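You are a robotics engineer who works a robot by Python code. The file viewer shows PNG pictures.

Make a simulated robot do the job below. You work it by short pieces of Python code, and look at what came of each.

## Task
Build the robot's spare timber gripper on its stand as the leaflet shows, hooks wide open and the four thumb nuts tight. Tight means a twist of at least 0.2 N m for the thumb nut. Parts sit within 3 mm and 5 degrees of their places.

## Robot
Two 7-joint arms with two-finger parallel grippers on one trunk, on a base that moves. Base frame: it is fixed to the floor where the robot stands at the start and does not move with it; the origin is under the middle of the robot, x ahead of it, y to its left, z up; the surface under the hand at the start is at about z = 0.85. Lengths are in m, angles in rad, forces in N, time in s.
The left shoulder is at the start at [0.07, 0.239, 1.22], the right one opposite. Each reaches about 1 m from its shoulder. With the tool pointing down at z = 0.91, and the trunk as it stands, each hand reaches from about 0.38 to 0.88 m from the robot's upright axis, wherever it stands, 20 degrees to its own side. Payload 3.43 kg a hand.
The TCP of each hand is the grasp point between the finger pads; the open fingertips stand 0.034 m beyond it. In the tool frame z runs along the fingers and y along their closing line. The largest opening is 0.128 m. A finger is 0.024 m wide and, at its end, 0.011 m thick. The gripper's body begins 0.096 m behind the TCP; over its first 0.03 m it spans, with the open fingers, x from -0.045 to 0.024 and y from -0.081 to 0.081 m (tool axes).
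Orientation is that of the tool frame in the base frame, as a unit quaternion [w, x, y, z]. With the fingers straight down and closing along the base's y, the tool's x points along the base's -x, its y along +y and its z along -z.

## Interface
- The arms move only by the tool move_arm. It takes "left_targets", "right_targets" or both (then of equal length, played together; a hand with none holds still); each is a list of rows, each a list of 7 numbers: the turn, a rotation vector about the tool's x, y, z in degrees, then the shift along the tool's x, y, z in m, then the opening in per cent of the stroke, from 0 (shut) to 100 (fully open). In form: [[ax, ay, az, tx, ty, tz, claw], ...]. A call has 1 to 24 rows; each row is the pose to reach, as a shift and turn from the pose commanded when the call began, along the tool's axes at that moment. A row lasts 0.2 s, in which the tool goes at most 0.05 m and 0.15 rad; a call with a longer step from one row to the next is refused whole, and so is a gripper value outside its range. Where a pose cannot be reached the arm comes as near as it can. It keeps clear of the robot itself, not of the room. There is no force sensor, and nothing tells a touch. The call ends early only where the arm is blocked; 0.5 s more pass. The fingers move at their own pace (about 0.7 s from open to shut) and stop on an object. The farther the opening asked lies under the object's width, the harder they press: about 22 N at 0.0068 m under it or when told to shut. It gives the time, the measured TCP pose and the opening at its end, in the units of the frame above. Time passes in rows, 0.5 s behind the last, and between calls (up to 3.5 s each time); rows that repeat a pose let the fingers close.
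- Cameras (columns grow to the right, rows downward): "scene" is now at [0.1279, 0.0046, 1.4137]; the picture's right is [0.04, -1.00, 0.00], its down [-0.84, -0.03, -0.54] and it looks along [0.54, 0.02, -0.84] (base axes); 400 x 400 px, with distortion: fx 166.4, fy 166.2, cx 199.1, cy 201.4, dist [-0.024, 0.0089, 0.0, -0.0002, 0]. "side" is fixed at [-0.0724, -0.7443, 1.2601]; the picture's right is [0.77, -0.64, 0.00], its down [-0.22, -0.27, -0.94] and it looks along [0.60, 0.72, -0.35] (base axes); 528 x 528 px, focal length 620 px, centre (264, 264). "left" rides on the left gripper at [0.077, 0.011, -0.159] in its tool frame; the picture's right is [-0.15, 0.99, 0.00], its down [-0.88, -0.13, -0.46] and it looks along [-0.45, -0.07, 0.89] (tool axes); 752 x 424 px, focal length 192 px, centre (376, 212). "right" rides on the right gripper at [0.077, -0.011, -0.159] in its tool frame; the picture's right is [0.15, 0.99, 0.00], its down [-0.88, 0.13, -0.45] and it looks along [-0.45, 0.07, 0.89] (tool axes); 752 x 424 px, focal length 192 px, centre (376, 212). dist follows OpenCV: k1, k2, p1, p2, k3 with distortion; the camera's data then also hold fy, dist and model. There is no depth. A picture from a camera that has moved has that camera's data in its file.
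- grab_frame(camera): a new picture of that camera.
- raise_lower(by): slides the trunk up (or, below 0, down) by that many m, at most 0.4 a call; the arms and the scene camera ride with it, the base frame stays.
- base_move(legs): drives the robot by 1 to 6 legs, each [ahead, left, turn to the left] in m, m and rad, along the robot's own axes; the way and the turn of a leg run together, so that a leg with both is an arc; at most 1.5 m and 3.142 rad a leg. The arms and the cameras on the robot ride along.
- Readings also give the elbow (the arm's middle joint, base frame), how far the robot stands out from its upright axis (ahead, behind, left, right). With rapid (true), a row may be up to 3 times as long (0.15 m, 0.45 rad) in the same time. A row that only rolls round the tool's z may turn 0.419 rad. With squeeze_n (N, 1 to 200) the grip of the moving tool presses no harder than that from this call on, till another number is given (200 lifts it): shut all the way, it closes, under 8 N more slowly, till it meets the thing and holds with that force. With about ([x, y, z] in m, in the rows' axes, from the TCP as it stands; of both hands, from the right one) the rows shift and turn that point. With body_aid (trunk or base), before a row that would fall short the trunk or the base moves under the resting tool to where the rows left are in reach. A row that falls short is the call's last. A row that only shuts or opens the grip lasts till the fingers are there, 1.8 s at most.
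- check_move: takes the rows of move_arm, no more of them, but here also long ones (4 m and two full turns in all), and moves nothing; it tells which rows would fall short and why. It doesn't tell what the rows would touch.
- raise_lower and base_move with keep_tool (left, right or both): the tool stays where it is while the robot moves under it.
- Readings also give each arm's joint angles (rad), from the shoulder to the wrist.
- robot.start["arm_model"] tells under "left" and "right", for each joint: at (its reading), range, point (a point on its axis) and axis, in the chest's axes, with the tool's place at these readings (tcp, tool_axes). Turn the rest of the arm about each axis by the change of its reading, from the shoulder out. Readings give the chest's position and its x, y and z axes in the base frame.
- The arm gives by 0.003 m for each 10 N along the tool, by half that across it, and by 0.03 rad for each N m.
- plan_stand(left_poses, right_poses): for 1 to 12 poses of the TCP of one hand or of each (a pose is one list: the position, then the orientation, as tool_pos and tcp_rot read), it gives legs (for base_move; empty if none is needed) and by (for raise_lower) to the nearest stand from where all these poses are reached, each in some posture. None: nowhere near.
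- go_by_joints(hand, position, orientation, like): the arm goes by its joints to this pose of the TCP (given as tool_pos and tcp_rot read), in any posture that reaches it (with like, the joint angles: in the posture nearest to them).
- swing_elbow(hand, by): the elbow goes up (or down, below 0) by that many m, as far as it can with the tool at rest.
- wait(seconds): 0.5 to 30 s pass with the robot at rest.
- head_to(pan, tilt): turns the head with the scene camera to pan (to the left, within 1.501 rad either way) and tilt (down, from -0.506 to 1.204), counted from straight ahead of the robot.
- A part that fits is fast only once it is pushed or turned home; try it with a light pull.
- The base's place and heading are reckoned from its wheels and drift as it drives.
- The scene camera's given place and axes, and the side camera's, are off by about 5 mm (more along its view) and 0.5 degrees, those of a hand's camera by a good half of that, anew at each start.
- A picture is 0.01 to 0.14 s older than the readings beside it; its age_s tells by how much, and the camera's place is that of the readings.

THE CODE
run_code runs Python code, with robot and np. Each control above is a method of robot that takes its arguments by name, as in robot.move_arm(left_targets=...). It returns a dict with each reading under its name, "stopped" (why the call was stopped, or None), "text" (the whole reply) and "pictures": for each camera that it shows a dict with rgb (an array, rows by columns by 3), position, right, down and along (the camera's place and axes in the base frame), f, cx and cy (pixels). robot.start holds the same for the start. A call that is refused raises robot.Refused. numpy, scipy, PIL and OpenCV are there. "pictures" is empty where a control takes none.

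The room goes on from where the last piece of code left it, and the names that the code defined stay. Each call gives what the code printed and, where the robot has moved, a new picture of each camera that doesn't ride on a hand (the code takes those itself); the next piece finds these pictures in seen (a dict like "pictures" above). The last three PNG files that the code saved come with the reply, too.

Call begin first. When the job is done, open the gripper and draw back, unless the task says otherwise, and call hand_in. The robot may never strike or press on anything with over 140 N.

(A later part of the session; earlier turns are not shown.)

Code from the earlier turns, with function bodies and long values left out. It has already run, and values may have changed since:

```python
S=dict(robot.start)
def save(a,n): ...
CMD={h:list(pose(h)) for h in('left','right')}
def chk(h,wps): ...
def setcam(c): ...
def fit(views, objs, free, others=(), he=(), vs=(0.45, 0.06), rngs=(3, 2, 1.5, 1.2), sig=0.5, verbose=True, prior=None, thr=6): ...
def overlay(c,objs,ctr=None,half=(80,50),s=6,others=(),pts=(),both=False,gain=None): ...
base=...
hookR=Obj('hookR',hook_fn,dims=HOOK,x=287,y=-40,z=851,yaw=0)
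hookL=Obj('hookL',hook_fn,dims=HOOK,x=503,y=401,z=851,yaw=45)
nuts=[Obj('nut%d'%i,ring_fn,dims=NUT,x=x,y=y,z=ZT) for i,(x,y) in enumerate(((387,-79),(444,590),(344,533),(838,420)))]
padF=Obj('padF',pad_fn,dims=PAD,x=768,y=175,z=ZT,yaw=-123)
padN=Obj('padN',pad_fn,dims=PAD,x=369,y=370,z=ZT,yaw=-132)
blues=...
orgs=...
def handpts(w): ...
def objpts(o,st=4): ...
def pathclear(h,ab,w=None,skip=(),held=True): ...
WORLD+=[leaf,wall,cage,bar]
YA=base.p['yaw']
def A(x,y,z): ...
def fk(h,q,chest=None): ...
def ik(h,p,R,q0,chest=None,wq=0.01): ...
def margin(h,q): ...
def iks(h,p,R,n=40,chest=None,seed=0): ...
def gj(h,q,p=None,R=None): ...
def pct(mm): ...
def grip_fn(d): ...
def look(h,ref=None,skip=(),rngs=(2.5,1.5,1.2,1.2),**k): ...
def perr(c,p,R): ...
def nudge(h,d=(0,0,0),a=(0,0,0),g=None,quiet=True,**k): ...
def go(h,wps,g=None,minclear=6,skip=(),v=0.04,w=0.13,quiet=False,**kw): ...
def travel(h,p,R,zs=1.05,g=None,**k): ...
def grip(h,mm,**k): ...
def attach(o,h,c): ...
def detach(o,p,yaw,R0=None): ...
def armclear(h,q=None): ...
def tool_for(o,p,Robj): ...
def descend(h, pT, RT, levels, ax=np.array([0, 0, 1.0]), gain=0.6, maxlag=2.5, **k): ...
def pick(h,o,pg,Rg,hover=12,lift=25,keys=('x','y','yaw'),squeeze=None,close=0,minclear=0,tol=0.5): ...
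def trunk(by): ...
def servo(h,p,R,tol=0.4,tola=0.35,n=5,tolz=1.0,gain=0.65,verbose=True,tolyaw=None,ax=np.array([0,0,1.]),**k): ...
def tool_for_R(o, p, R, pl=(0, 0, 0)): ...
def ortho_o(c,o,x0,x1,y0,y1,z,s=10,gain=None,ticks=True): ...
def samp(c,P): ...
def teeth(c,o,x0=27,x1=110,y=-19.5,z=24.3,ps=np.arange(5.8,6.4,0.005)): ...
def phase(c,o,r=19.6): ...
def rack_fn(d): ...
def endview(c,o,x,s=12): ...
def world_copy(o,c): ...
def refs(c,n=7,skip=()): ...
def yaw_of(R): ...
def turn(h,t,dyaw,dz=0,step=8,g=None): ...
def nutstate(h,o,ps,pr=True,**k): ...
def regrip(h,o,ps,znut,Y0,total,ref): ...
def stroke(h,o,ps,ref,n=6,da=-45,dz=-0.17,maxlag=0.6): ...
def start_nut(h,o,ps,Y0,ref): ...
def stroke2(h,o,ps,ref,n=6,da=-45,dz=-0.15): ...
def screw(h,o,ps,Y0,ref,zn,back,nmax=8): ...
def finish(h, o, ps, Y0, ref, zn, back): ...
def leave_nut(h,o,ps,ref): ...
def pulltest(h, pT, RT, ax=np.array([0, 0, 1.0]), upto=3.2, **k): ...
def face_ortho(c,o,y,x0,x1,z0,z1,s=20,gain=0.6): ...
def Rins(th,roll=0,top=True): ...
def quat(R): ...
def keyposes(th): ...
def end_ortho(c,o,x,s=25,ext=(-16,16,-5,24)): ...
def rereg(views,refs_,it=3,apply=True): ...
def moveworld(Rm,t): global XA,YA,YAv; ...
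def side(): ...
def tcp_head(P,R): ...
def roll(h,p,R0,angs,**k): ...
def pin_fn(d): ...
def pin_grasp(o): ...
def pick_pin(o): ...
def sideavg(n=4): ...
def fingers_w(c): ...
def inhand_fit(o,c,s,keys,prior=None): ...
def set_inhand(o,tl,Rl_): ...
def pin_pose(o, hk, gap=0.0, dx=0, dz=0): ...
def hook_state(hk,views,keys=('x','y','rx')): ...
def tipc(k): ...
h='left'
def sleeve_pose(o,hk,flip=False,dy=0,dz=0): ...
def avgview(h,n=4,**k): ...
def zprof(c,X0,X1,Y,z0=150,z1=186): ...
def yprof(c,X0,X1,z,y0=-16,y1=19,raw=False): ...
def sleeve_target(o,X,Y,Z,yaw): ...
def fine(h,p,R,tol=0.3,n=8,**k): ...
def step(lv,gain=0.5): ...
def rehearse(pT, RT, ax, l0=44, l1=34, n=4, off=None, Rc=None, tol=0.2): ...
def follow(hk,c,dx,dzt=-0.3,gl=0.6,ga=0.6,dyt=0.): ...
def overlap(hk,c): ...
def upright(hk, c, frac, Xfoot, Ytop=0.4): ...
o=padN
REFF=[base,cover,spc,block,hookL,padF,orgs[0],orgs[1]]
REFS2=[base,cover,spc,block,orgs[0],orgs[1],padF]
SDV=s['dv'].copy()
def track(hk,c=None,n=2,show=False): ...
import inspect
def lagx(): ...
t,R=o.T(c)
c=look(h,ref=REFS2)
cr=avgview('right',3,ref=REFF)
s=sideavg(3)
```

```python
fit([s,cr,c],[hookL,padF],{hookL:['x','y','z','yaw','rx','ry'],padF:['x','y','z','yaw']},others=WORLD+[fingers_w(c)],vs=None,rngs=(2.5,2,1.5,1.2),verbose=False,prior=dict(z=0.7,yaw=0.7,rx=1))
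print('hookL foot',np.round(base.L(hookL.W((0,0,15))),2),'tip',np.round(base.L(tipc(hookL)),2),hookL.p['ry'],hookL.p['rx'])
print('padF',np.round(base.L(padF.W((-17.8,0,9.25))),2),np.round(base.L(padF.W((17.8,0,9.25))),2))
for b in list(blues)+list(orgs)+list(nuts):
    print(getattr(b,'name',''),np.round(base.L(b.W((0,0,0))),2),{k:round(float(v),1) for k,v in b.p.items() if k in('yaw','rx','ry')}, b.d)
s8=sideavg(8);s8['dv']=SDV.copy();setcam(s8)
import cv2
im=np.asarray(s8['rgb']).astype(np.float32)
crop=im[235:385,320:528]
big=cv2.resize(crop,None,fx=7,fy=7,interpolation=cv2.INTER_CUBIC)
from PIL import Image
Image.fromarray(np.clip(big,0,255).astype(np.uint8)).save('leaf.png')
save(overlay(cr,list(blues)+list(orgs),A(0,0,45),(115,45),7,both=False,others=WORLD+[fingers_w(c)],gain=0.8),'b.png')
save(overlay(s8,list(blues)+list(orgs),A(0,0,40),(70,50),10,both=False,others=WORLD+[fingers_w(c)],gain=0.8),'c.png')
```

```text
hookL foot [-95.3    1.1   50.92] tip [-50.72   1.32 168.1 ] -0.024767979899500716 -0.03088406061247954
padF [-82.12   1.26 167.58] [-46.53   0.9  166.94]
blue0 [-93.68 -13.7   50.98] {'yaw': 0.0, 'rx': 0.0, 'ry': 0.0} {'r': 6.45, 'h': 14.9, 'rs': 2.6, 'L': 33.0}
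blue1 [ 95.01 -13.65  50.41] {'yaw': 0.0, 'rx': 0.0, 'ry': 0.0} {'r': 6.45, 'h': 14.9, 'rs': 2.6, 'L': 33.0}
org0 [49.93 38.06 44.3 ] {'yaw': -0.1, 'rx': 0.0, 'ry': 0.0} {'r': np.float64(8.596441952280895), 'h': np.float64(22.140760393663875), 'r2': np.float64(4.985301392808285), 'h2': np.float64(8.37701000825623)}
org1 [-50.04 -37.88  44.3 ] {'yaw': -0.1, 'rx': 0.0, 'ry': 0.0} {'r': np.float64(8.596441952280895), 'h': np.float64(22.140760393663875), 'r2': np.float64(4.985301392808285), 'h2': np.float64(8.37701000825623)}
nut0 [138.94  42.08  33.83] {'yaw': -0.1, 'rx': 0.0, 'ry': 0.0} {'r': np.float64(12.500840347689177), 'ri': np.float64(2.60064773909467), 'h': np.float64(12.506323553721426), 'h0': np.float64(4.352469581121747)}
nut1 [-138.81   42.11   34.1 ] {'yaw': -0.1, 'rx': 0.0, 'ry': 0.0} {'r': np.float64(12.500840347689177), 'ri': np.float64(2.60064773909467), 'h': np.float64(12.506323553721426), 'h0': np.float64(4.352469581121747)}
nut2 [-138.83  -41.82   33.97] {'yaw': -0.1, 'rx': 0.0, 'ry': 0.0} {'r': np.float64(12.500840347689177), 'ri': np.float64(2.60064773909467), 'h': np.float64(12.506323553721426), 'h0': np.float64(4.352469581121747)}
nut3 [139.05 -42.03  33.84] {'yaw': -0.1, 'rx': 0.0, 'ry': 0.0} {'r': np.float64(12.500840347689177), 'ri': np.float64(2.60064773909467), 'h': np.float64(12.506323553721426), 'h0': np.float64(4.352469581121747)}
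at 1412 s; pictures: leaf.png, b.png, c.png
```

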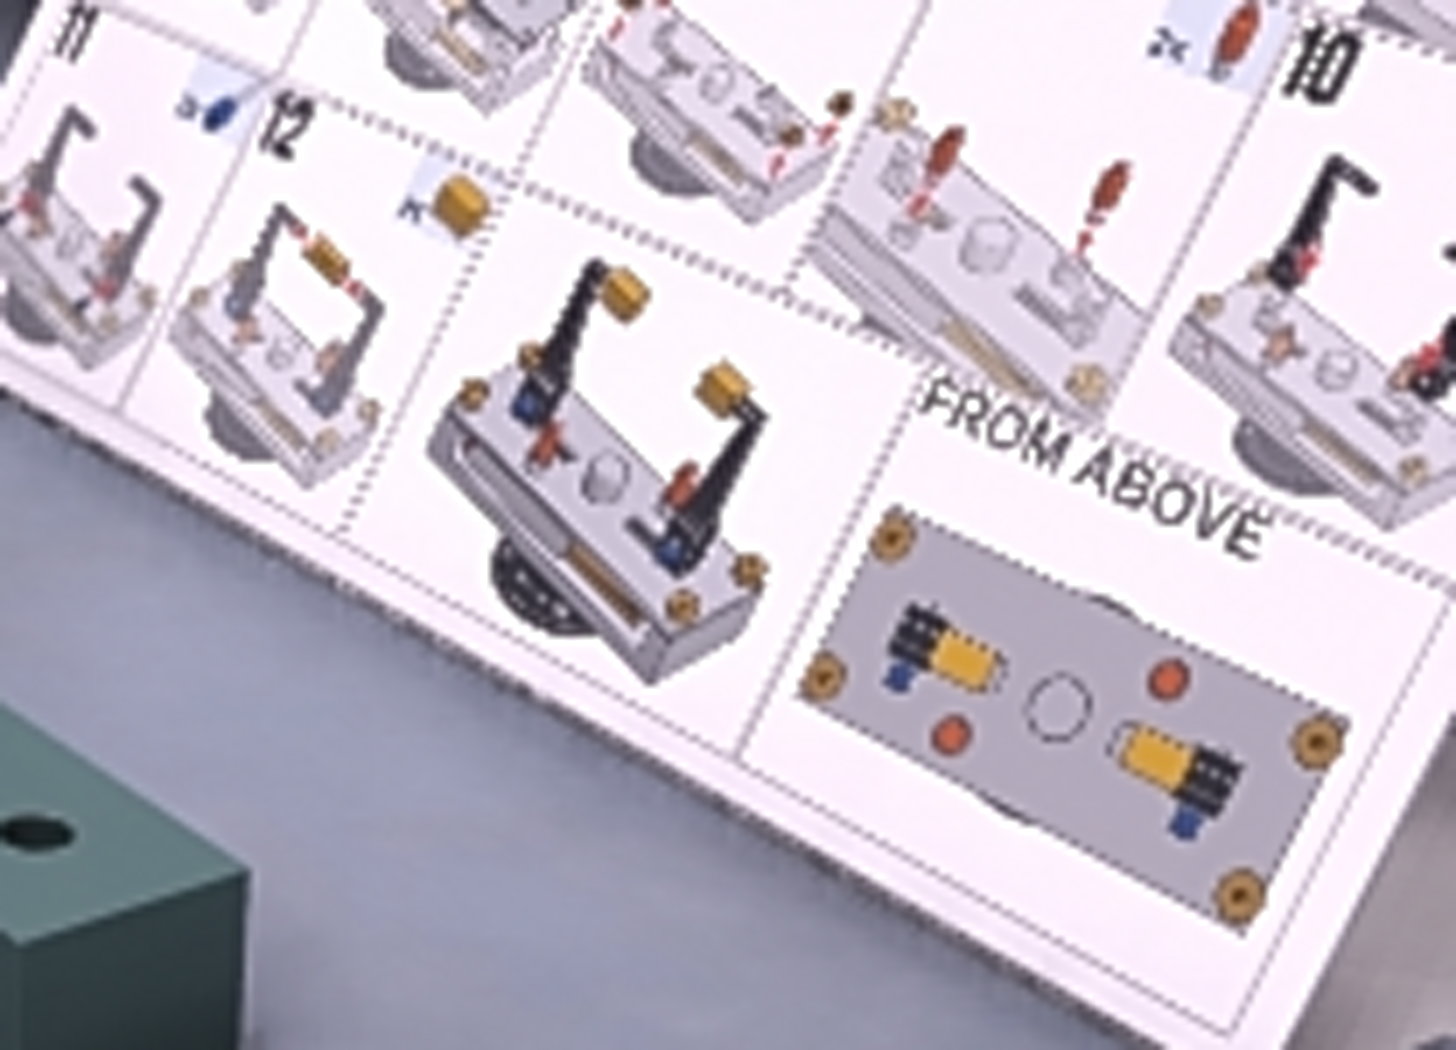

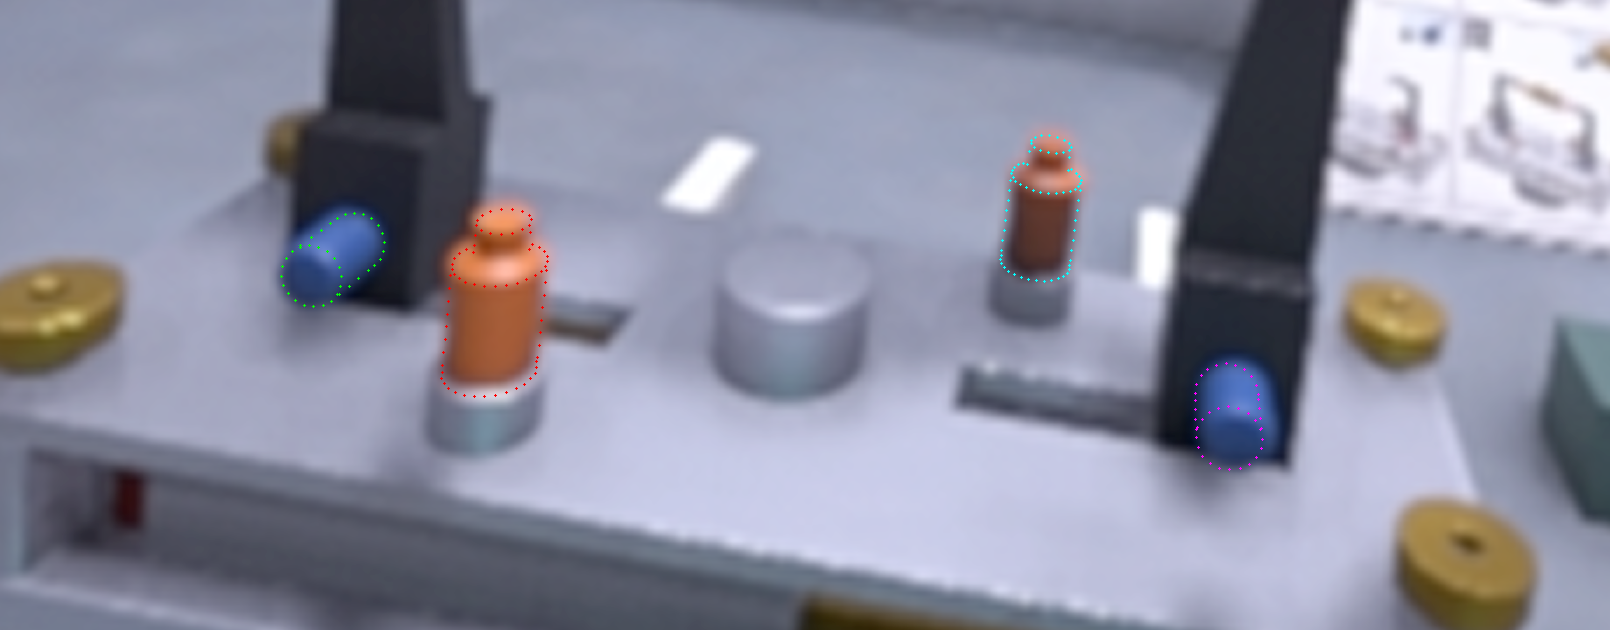

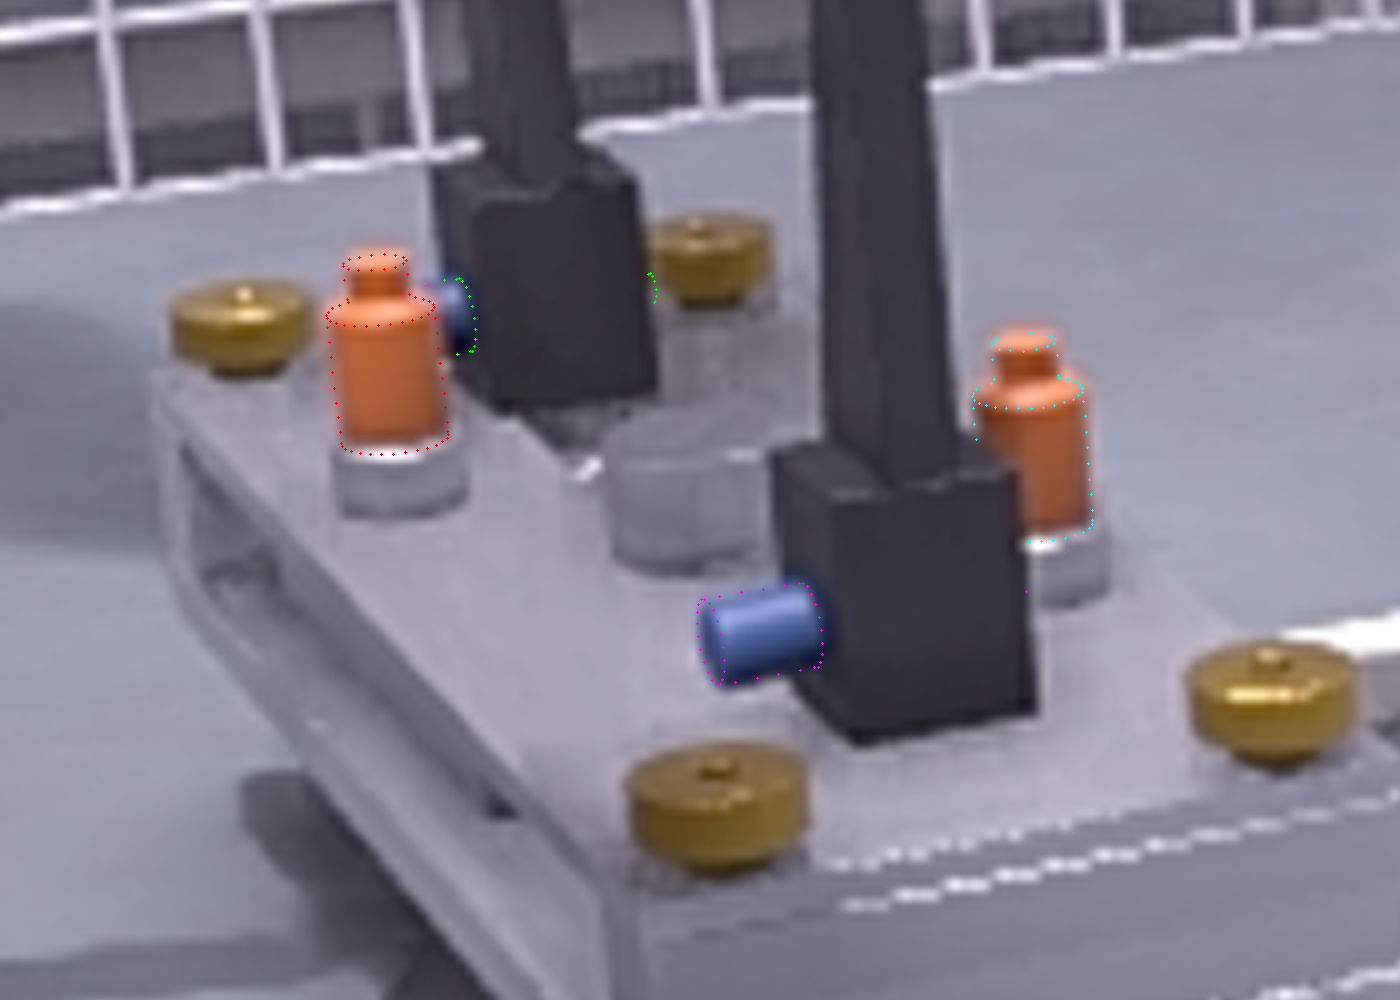

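```python
src=np.float32([[891,537],[824,678],[1318,742],[1239,894]]);dst=np.float32([[-139,42],[-139,-42],[139,42],[139,-42]])
H_=cv2.getPerspectiveTransform(src,dst)
pts=np.float32([[899,678],[1186,823],[965,660],[1157,757],[952,735],[1168,680],[1059,708]])
print(np.round(cv2.perspectiveTransform(pts[None],H_)[0],1))
Hs=np.array([[4,0,640],[0,-4,280],[0,0,1.]])@H_
w=cv2.warpPerspective(np.clip(big,0,255).astype(np.uint8),Hs,(1280,560),flags=cv2.INTER_CUBIC)
w=w.copy()
for X0,X1 in((-82.1,-46.5),(47.4,83.0)):
    cv2.rectangle(w,(int(640+4*X0),int(280-4*11)),(int(640+4*X1),int(280+4*9)),(0,255,0),1)
for X in(-95.3,96.0):
    cv2.line(w,(int(640+4*X),200),(int(640+4*X),420),(255,0,255),1)
Image.fromarray(w).save('leaf.png')
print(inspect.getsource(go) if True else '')
for k in('left','right'): print(k,np.round(S[k+'_tool_pos'],3),np.round(base.L(np.array(S[k+'_tool_pos'])),1),np.round(S[k+'_joints'],2) if k+'_joints' in S else '')
print([k for k in S.keys() if k!='pictures' and k!='text'])
```

```text
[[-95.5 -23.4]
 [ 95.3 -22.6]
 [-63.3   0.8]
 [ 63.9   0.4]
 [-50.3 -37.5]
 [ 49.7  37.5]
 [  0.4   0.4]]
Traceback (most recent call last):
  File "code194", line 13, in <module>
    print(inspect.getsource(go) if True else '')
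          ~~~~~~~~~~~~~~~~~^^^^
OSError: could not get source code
at 1412 s; pictures: leaf.png
```

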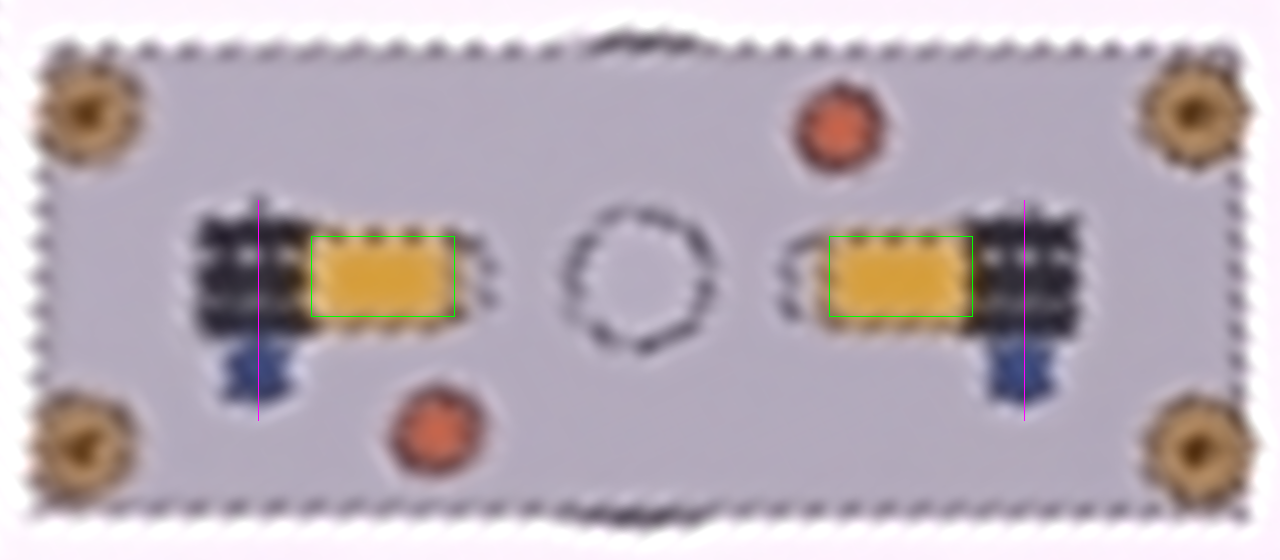

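```python
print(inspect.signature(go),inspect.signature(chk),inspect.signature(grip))
for k in('left','right'): print(k,np.round(S[k+'_tool_pos'],3),np.round(base.L(np.array(S[k+'_tool_pos'])),1))
print({k:(np.round(v,2) if not isinstance(v,(str,dict,type(None))) else v) for k,v in S.items() if k not in('pictures','text')})
pL,RL=CMD['left'][0].copy(),CMD['left'][1].copy()
go('left',[(pL+np.array([0,0,0.07]),RL)],v=0.02)
print(np.round(S['left_tool_pos'],3))
```

```text
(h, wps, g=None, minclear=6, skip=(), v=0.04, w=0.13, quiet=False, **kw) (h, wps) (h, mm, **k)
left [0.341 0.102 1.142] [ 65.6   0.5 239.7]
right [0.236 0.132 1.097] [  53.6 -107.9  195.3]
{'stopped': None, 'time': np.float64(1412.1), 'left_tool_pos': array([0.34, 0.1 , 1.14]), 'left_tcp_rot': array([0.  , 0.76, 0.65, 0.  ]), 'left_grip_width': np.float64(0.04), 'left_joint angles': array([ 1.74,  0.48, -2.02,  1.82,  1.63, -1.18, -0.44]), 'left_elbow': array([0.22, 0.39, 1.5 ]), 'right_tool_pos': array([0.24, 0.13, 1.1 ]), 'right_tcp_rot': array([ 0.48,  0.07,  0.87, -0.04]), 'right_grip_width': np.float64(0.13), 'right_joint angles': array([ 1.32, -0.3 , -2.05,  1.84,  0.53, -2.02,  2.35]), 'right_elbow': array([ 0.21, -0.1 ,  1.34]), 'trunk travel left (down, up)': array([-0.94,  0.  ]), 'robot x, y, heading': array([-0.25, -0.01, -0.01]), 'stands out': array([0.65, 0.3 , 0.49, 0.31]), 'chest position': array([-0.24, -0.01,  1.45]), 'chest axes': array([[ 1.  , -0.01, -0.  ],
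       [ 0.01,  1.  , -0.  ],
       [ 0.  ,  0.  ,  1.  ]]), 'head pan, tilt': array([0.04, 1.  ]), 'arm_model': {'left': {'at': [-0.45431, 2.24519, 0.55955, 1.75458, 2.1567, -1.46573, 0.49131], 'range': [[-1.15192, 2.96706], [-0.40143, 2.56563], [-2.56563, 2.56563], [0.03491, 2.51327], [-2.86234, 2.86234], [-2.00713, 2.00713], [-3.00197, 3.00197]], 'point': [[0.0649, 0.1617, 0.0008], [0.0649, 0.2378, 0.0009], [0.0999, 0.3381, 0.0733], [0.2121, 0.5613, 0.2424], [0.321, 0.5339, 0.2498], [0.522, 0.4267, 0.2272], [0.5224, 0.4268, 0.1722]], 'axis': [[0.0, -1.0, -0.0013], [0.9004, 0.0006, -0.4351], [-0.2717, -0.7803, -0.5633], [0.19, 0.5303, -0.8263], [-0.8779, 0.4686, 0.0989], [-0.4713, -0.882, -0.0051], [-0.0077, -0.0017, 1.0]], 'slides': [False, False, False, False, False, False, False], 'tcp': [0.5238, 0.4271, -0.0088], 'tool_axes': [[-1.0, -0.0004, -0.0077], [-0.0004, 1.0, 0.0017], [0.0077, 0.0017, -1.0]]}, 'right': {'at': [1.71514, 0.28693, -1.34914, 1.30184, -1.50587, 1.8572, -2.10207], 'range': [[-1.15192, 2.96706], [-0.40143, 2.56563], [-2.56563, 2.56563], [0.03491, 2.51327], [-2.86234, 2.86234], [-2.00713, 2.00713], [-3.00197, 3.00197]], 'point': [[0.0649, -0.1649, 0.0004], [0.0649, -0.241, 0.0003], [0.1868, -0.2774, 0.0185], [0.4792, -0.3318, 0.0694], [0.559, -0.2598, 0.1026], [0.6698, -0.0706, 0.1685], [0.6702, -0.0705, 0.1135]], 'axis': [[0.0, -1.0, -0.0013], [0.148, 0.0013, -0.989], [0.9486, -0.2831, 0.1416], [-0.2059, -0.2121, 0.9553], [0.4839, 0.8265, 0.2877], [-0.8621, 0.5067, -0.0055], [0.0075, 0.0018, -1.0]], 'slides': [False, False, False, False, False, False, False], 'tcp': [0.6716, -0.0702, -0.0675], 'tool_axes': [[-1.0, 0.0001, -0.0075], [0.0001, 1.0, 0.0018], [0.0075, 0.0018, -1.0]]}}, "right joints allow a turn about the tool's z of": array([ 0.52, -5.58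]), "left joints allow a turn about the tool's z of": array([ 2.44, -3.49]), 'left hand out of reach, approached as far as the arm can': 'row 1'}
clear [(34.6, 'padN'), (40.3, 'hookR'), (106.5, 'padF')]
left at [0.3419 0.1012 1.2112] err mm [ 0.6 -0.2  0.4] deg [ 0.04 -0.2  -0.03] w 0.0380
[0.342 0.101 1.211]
at 1413 s; pictures: scene, side
```

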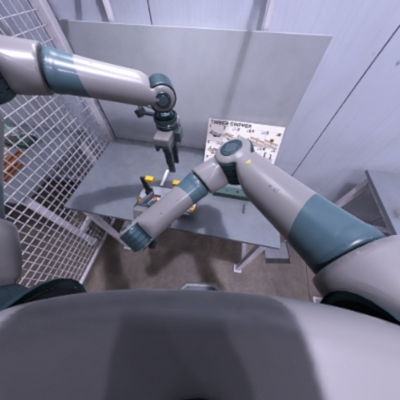

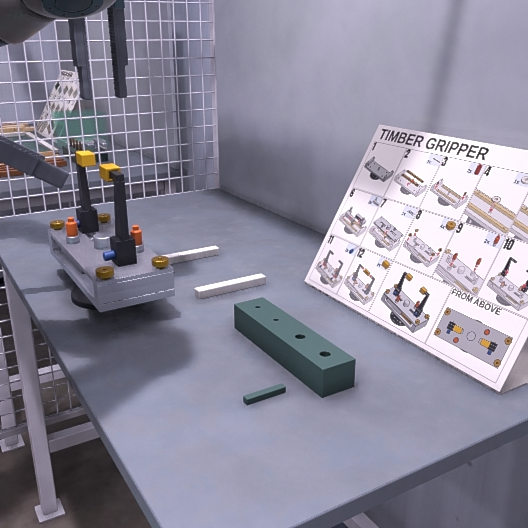

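```python
go('left',[(np.array([0.37,0.27,1.26]),RL)],g=128,v=0.03)
pR,RR=CMD['right'][0].copy(),CMD['right'][1].copy()
wps=[(A(130,-100,195),RR),(A(200,-85,195),RR),(np.array([0.30,-0.16,1.12]),RR),(np.array([0.33,-0.30,1.15]),RR)]
print([np.round(w[0],3) for w in wps])
print(chk('right',wps))
```

```text
clear [(123.0, 'padN'), (129.5, 'hookR'), (141.3, 'padF')]
Traceback (most recent call last):
  File "code196", line 1, in <module>
    go('left',[(np.array([0.37,0.27,1.26]),RL)],g=128,v=0.03)
    ~~^^^^^^^^^^^^^^^^^^^^^^^^^^^^^^^^^^^^^^^^^^^^^^^^^^^^^^^
  File "code3", line 29, in play
    r=upd(robot.move_arm(**{h+'_targets':rel(h,ch)},**kw))
          ~~~~~~~~~~~~~~^^^^^^^^^^^^^^^^^^^^^^^^^^^^^^^^^
Refused: 128.0 is not a number from 0 to 100
at 1413 s; pictures: scene, side
```

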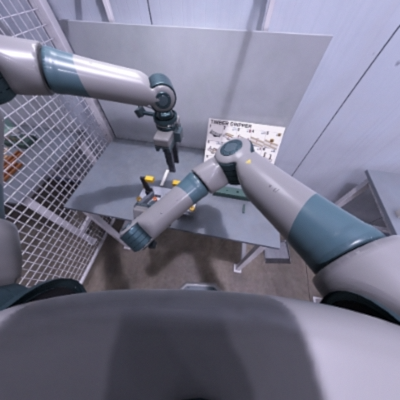

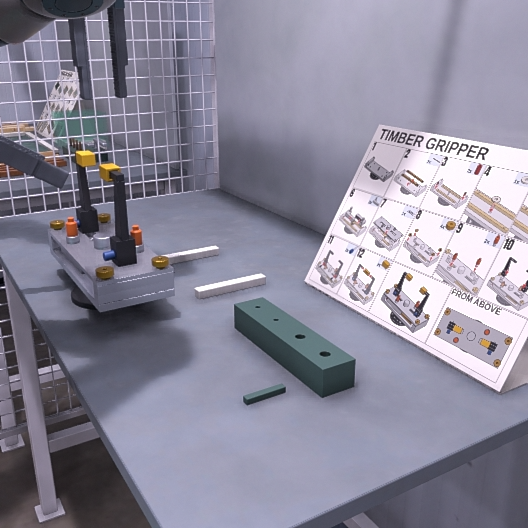

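```python
print(np.round(CMD['left'][0],3),CMD['left'][2:] )
go('left',[(np.array([0.37,0.27,1.26]),RL)],g=100,v=0.03)
pR,RR=CMD['right'][0].copy(),CMD['right'][1].copy()
wps=[(A(130,-100,195),RR),(A(200,-85,195),RR),(np.array([0.30,-0.16,1.12]),RR),(np.array([0.33,-0.30,1.15]),RR)]
print([np.round(w[0],3) for w in wps])
print(chk('right',wps))
```

```text
[0.341 0.101 1.211] []
clear [(113.6, 'padN'), (120.0, 'hookR'), (133.3, 'padF')]
left at [0.3689 0.2714 1.2607] err mm [-1.1  1.4  0.7] deg [-0.27 -0.01 -0.1 ] w 0.1282
[array([0.231, 0.055, 1.097]), array([ 0.235, -0.017,  1.097]), array([ 0.3 , -0.16,  1.12]), array([ 0.33, -0.3 ,  1.15])]
{'stopped': None, 'text': 'every row is in reach', 'every row is in reach': '', 'pictures': {}}
at 1415 s; pictures: scene, side
```

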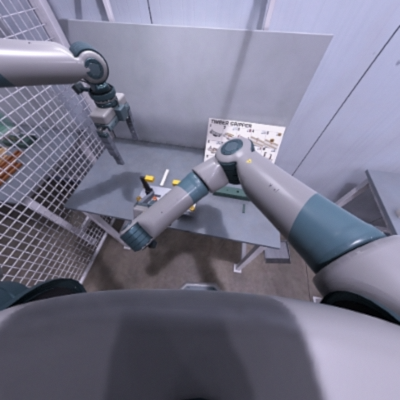

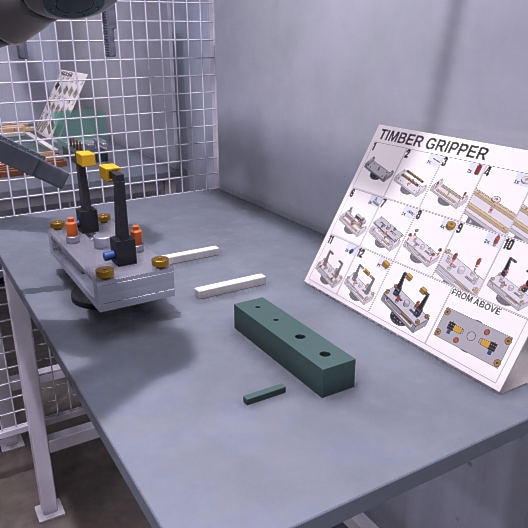

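```python
go('right',wps[:2],v=0.02,minclear=20)
print(np.round(S['right_joint angles'],2),np.round(S['right_elbow'],3))
go('right',wps[2:],v=0.03,minclear=20)
print(np.round(S['right_joint angles'],2),np.round(S['right_elbow'],3))
```

```text
clear [(48.9, 'padN'), (49.8, 'hookR'), (71.2, 'padF')]
right at [ 0.235  -0.0158  1.0974] err mm [0.3 0.9 0.3] deg [-0.06  0.2   0.24] w 0.1281
[ 1.44 -0.08 -2.24  2.2   0.52 -2.02  2.59] [ 0.243 -0.202  1.381]
clear [(49.0, 'hookR'), (61.5, 'padN'), (118.6, 'rackB')]
right at [ 0.3312 -0.2997  1.1525] err mm [1.2 0.3 2.5] deg [0.05 0.13 0.03] w 0.1281
[ 1.52  0.88 -2.17  2.38  0.07 -1.52  2.01] [ 0.109 -0.57   1.425]
at 1421 s; pictures: scene, side
```

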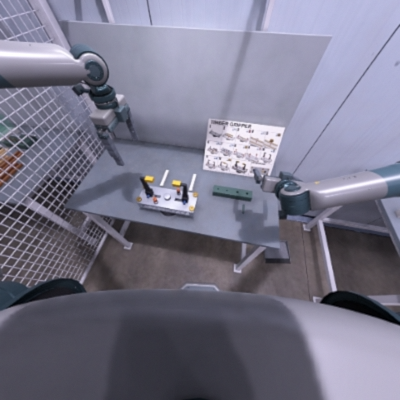

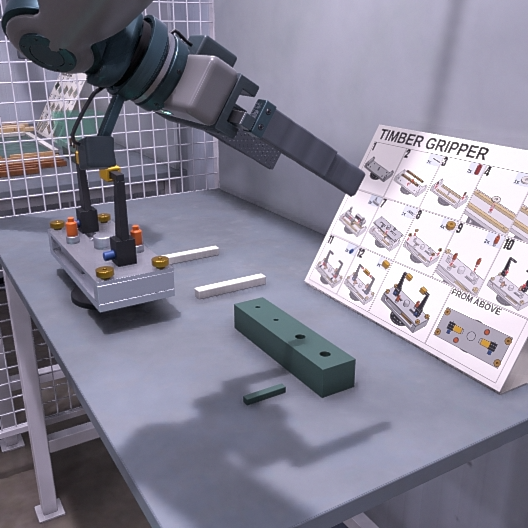

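```python
go('right',[(np.array([0.33,-0.31,1.215]),RR)],v=0.03,minclear=20)
r=robot.wait(seconds=5)
s9=sideavg(6);s9['dv']=SDV.copy();setcam(s9)
old={x:dict(x.p) for x in (hookL,hookR,padF,padN)}
save(overlay(s9,[padN,hookR,padF,hookL],A(0,0,90),(80,95),5,both=True,others=WORLD,gain=0.8),'c.png')
st=robot.start['pictures']['side']['rgb']
Image.fromarray(np.hstack([cv2.resize(np.asarray(st),None,fx=1.6,fy=1.6,interpolation=cv2.INTER_CUBIC),cv2.resize(np.clip(np.asarray(s9['rgb']),0,255).astype(np.uint8),None,fx=1.6,fy=1.6,interpolation=cv2.INTER_CUBIC)])).save('a.png')
print(r['left_grip_width'],r['right_grip_width'],r['left_tool_pos'],r['right_tool_pos'])
```

```text
clear [(244.0, 'block'), (271.8, 'bar'), (278.8, 'table')]
right at [ 0.3294 -0.3091  1.2166] err mm [-0.6  0.9  1.6] deg [0.15 0.12 0.09] w 0.1281
0.1282 0.1281 [0.3691, 0.2698, 1.2615] [0.3298, -0.3092, 1.2163]
at 1427 s; pictures: scene, side, c.png, a.png
```

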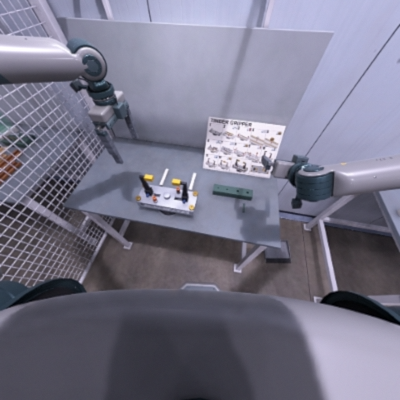

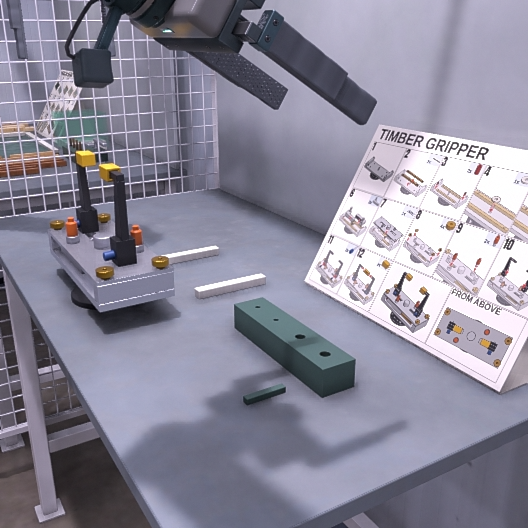

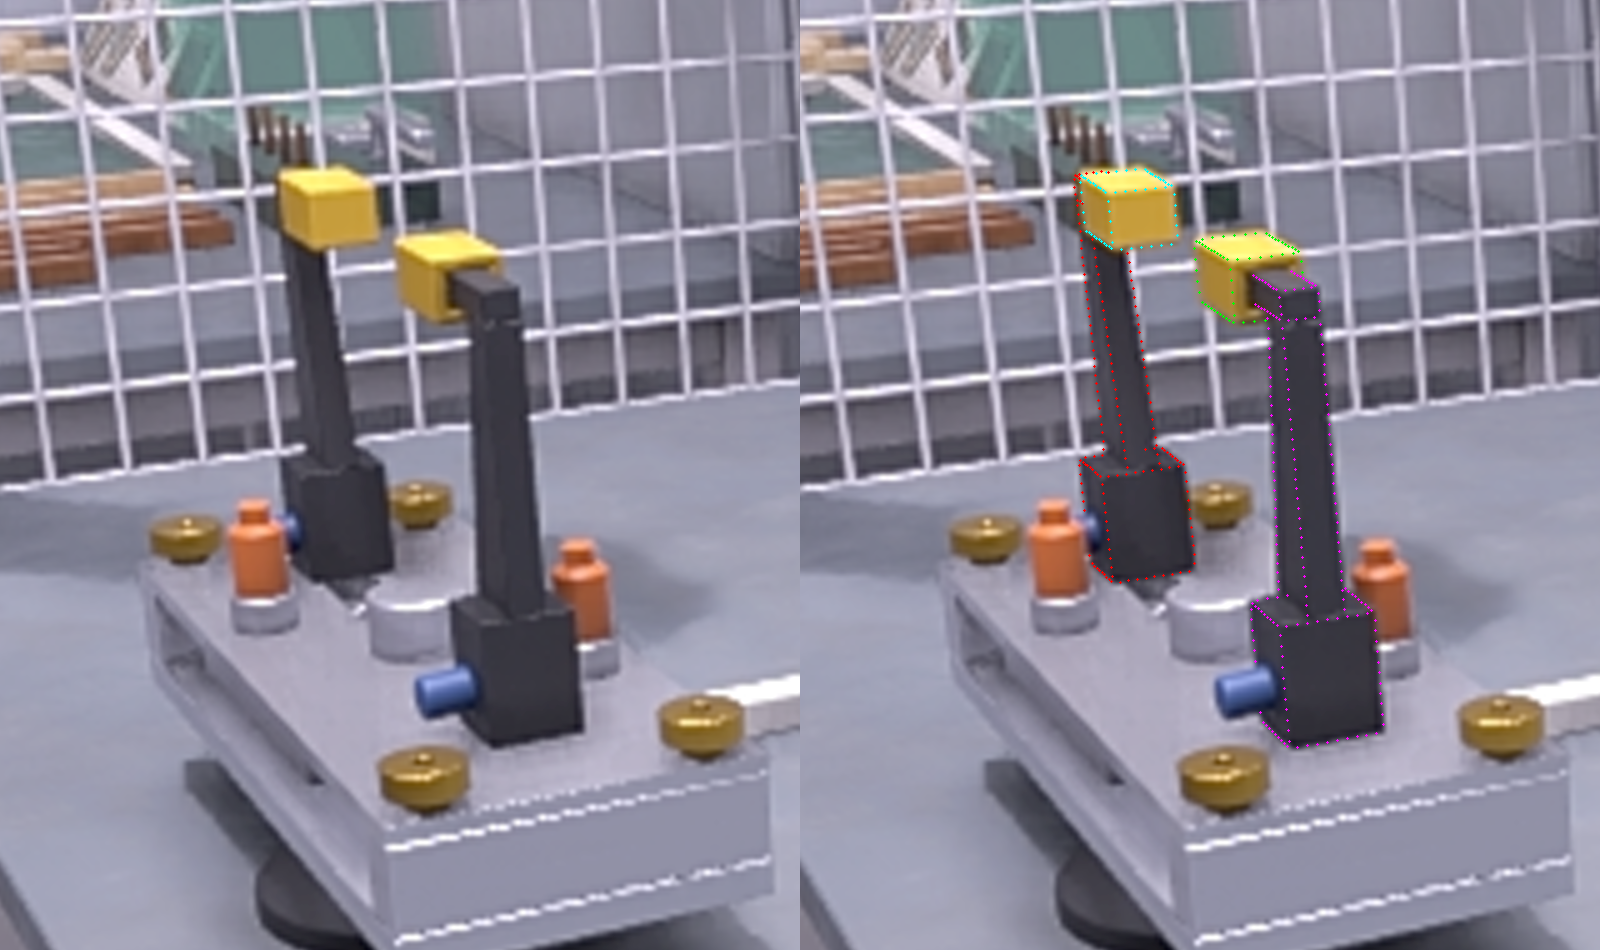

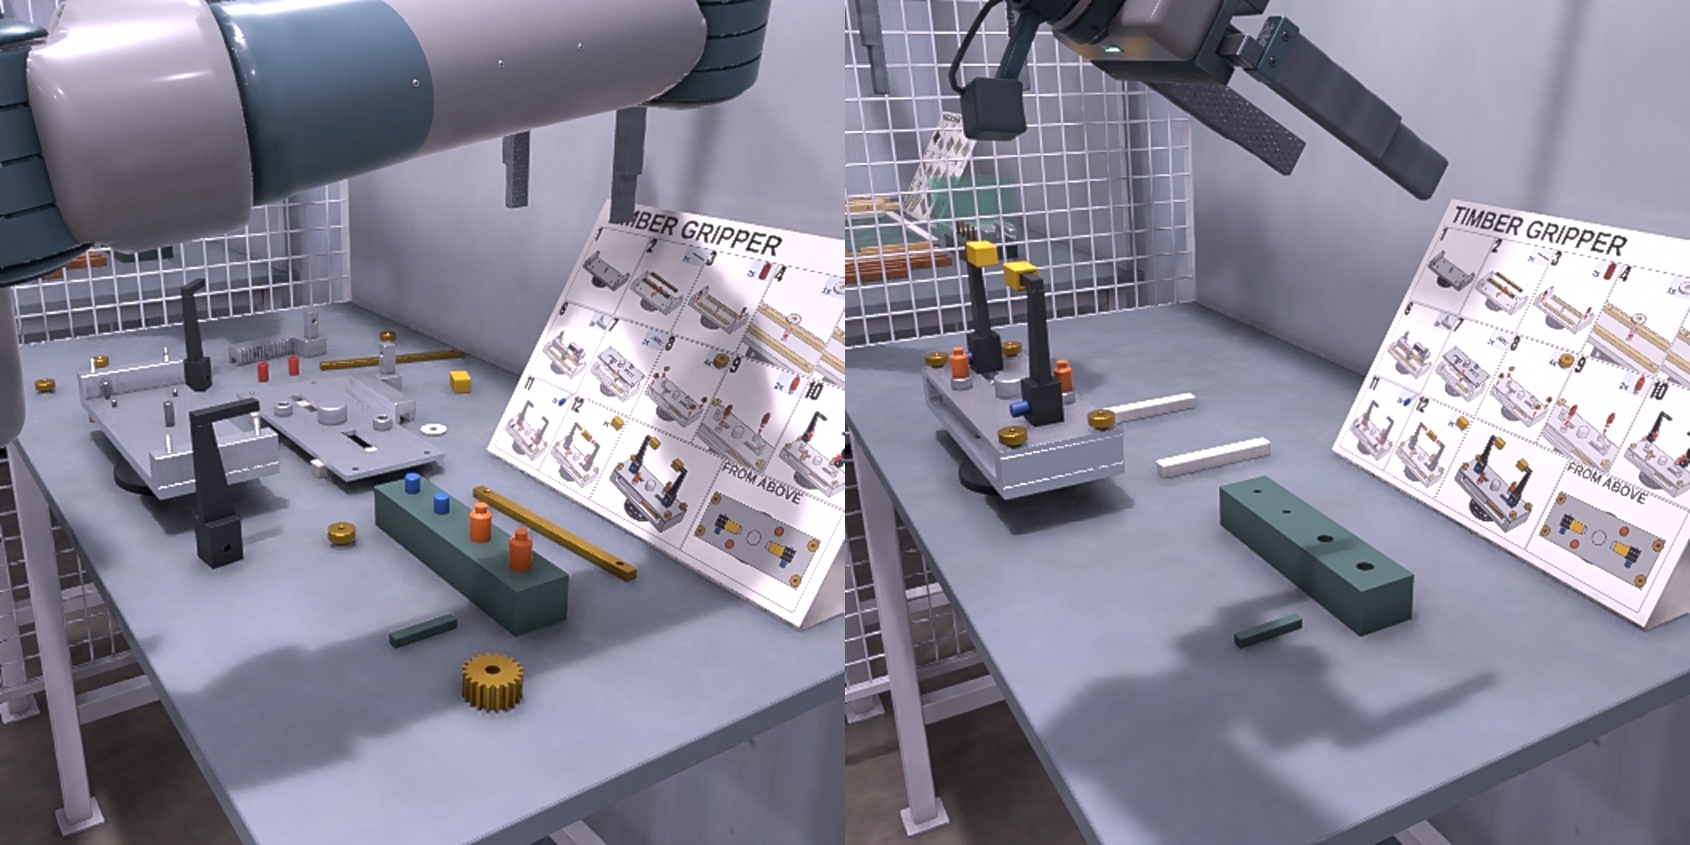

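Request:
hand_in()

```text
Handed in.
```

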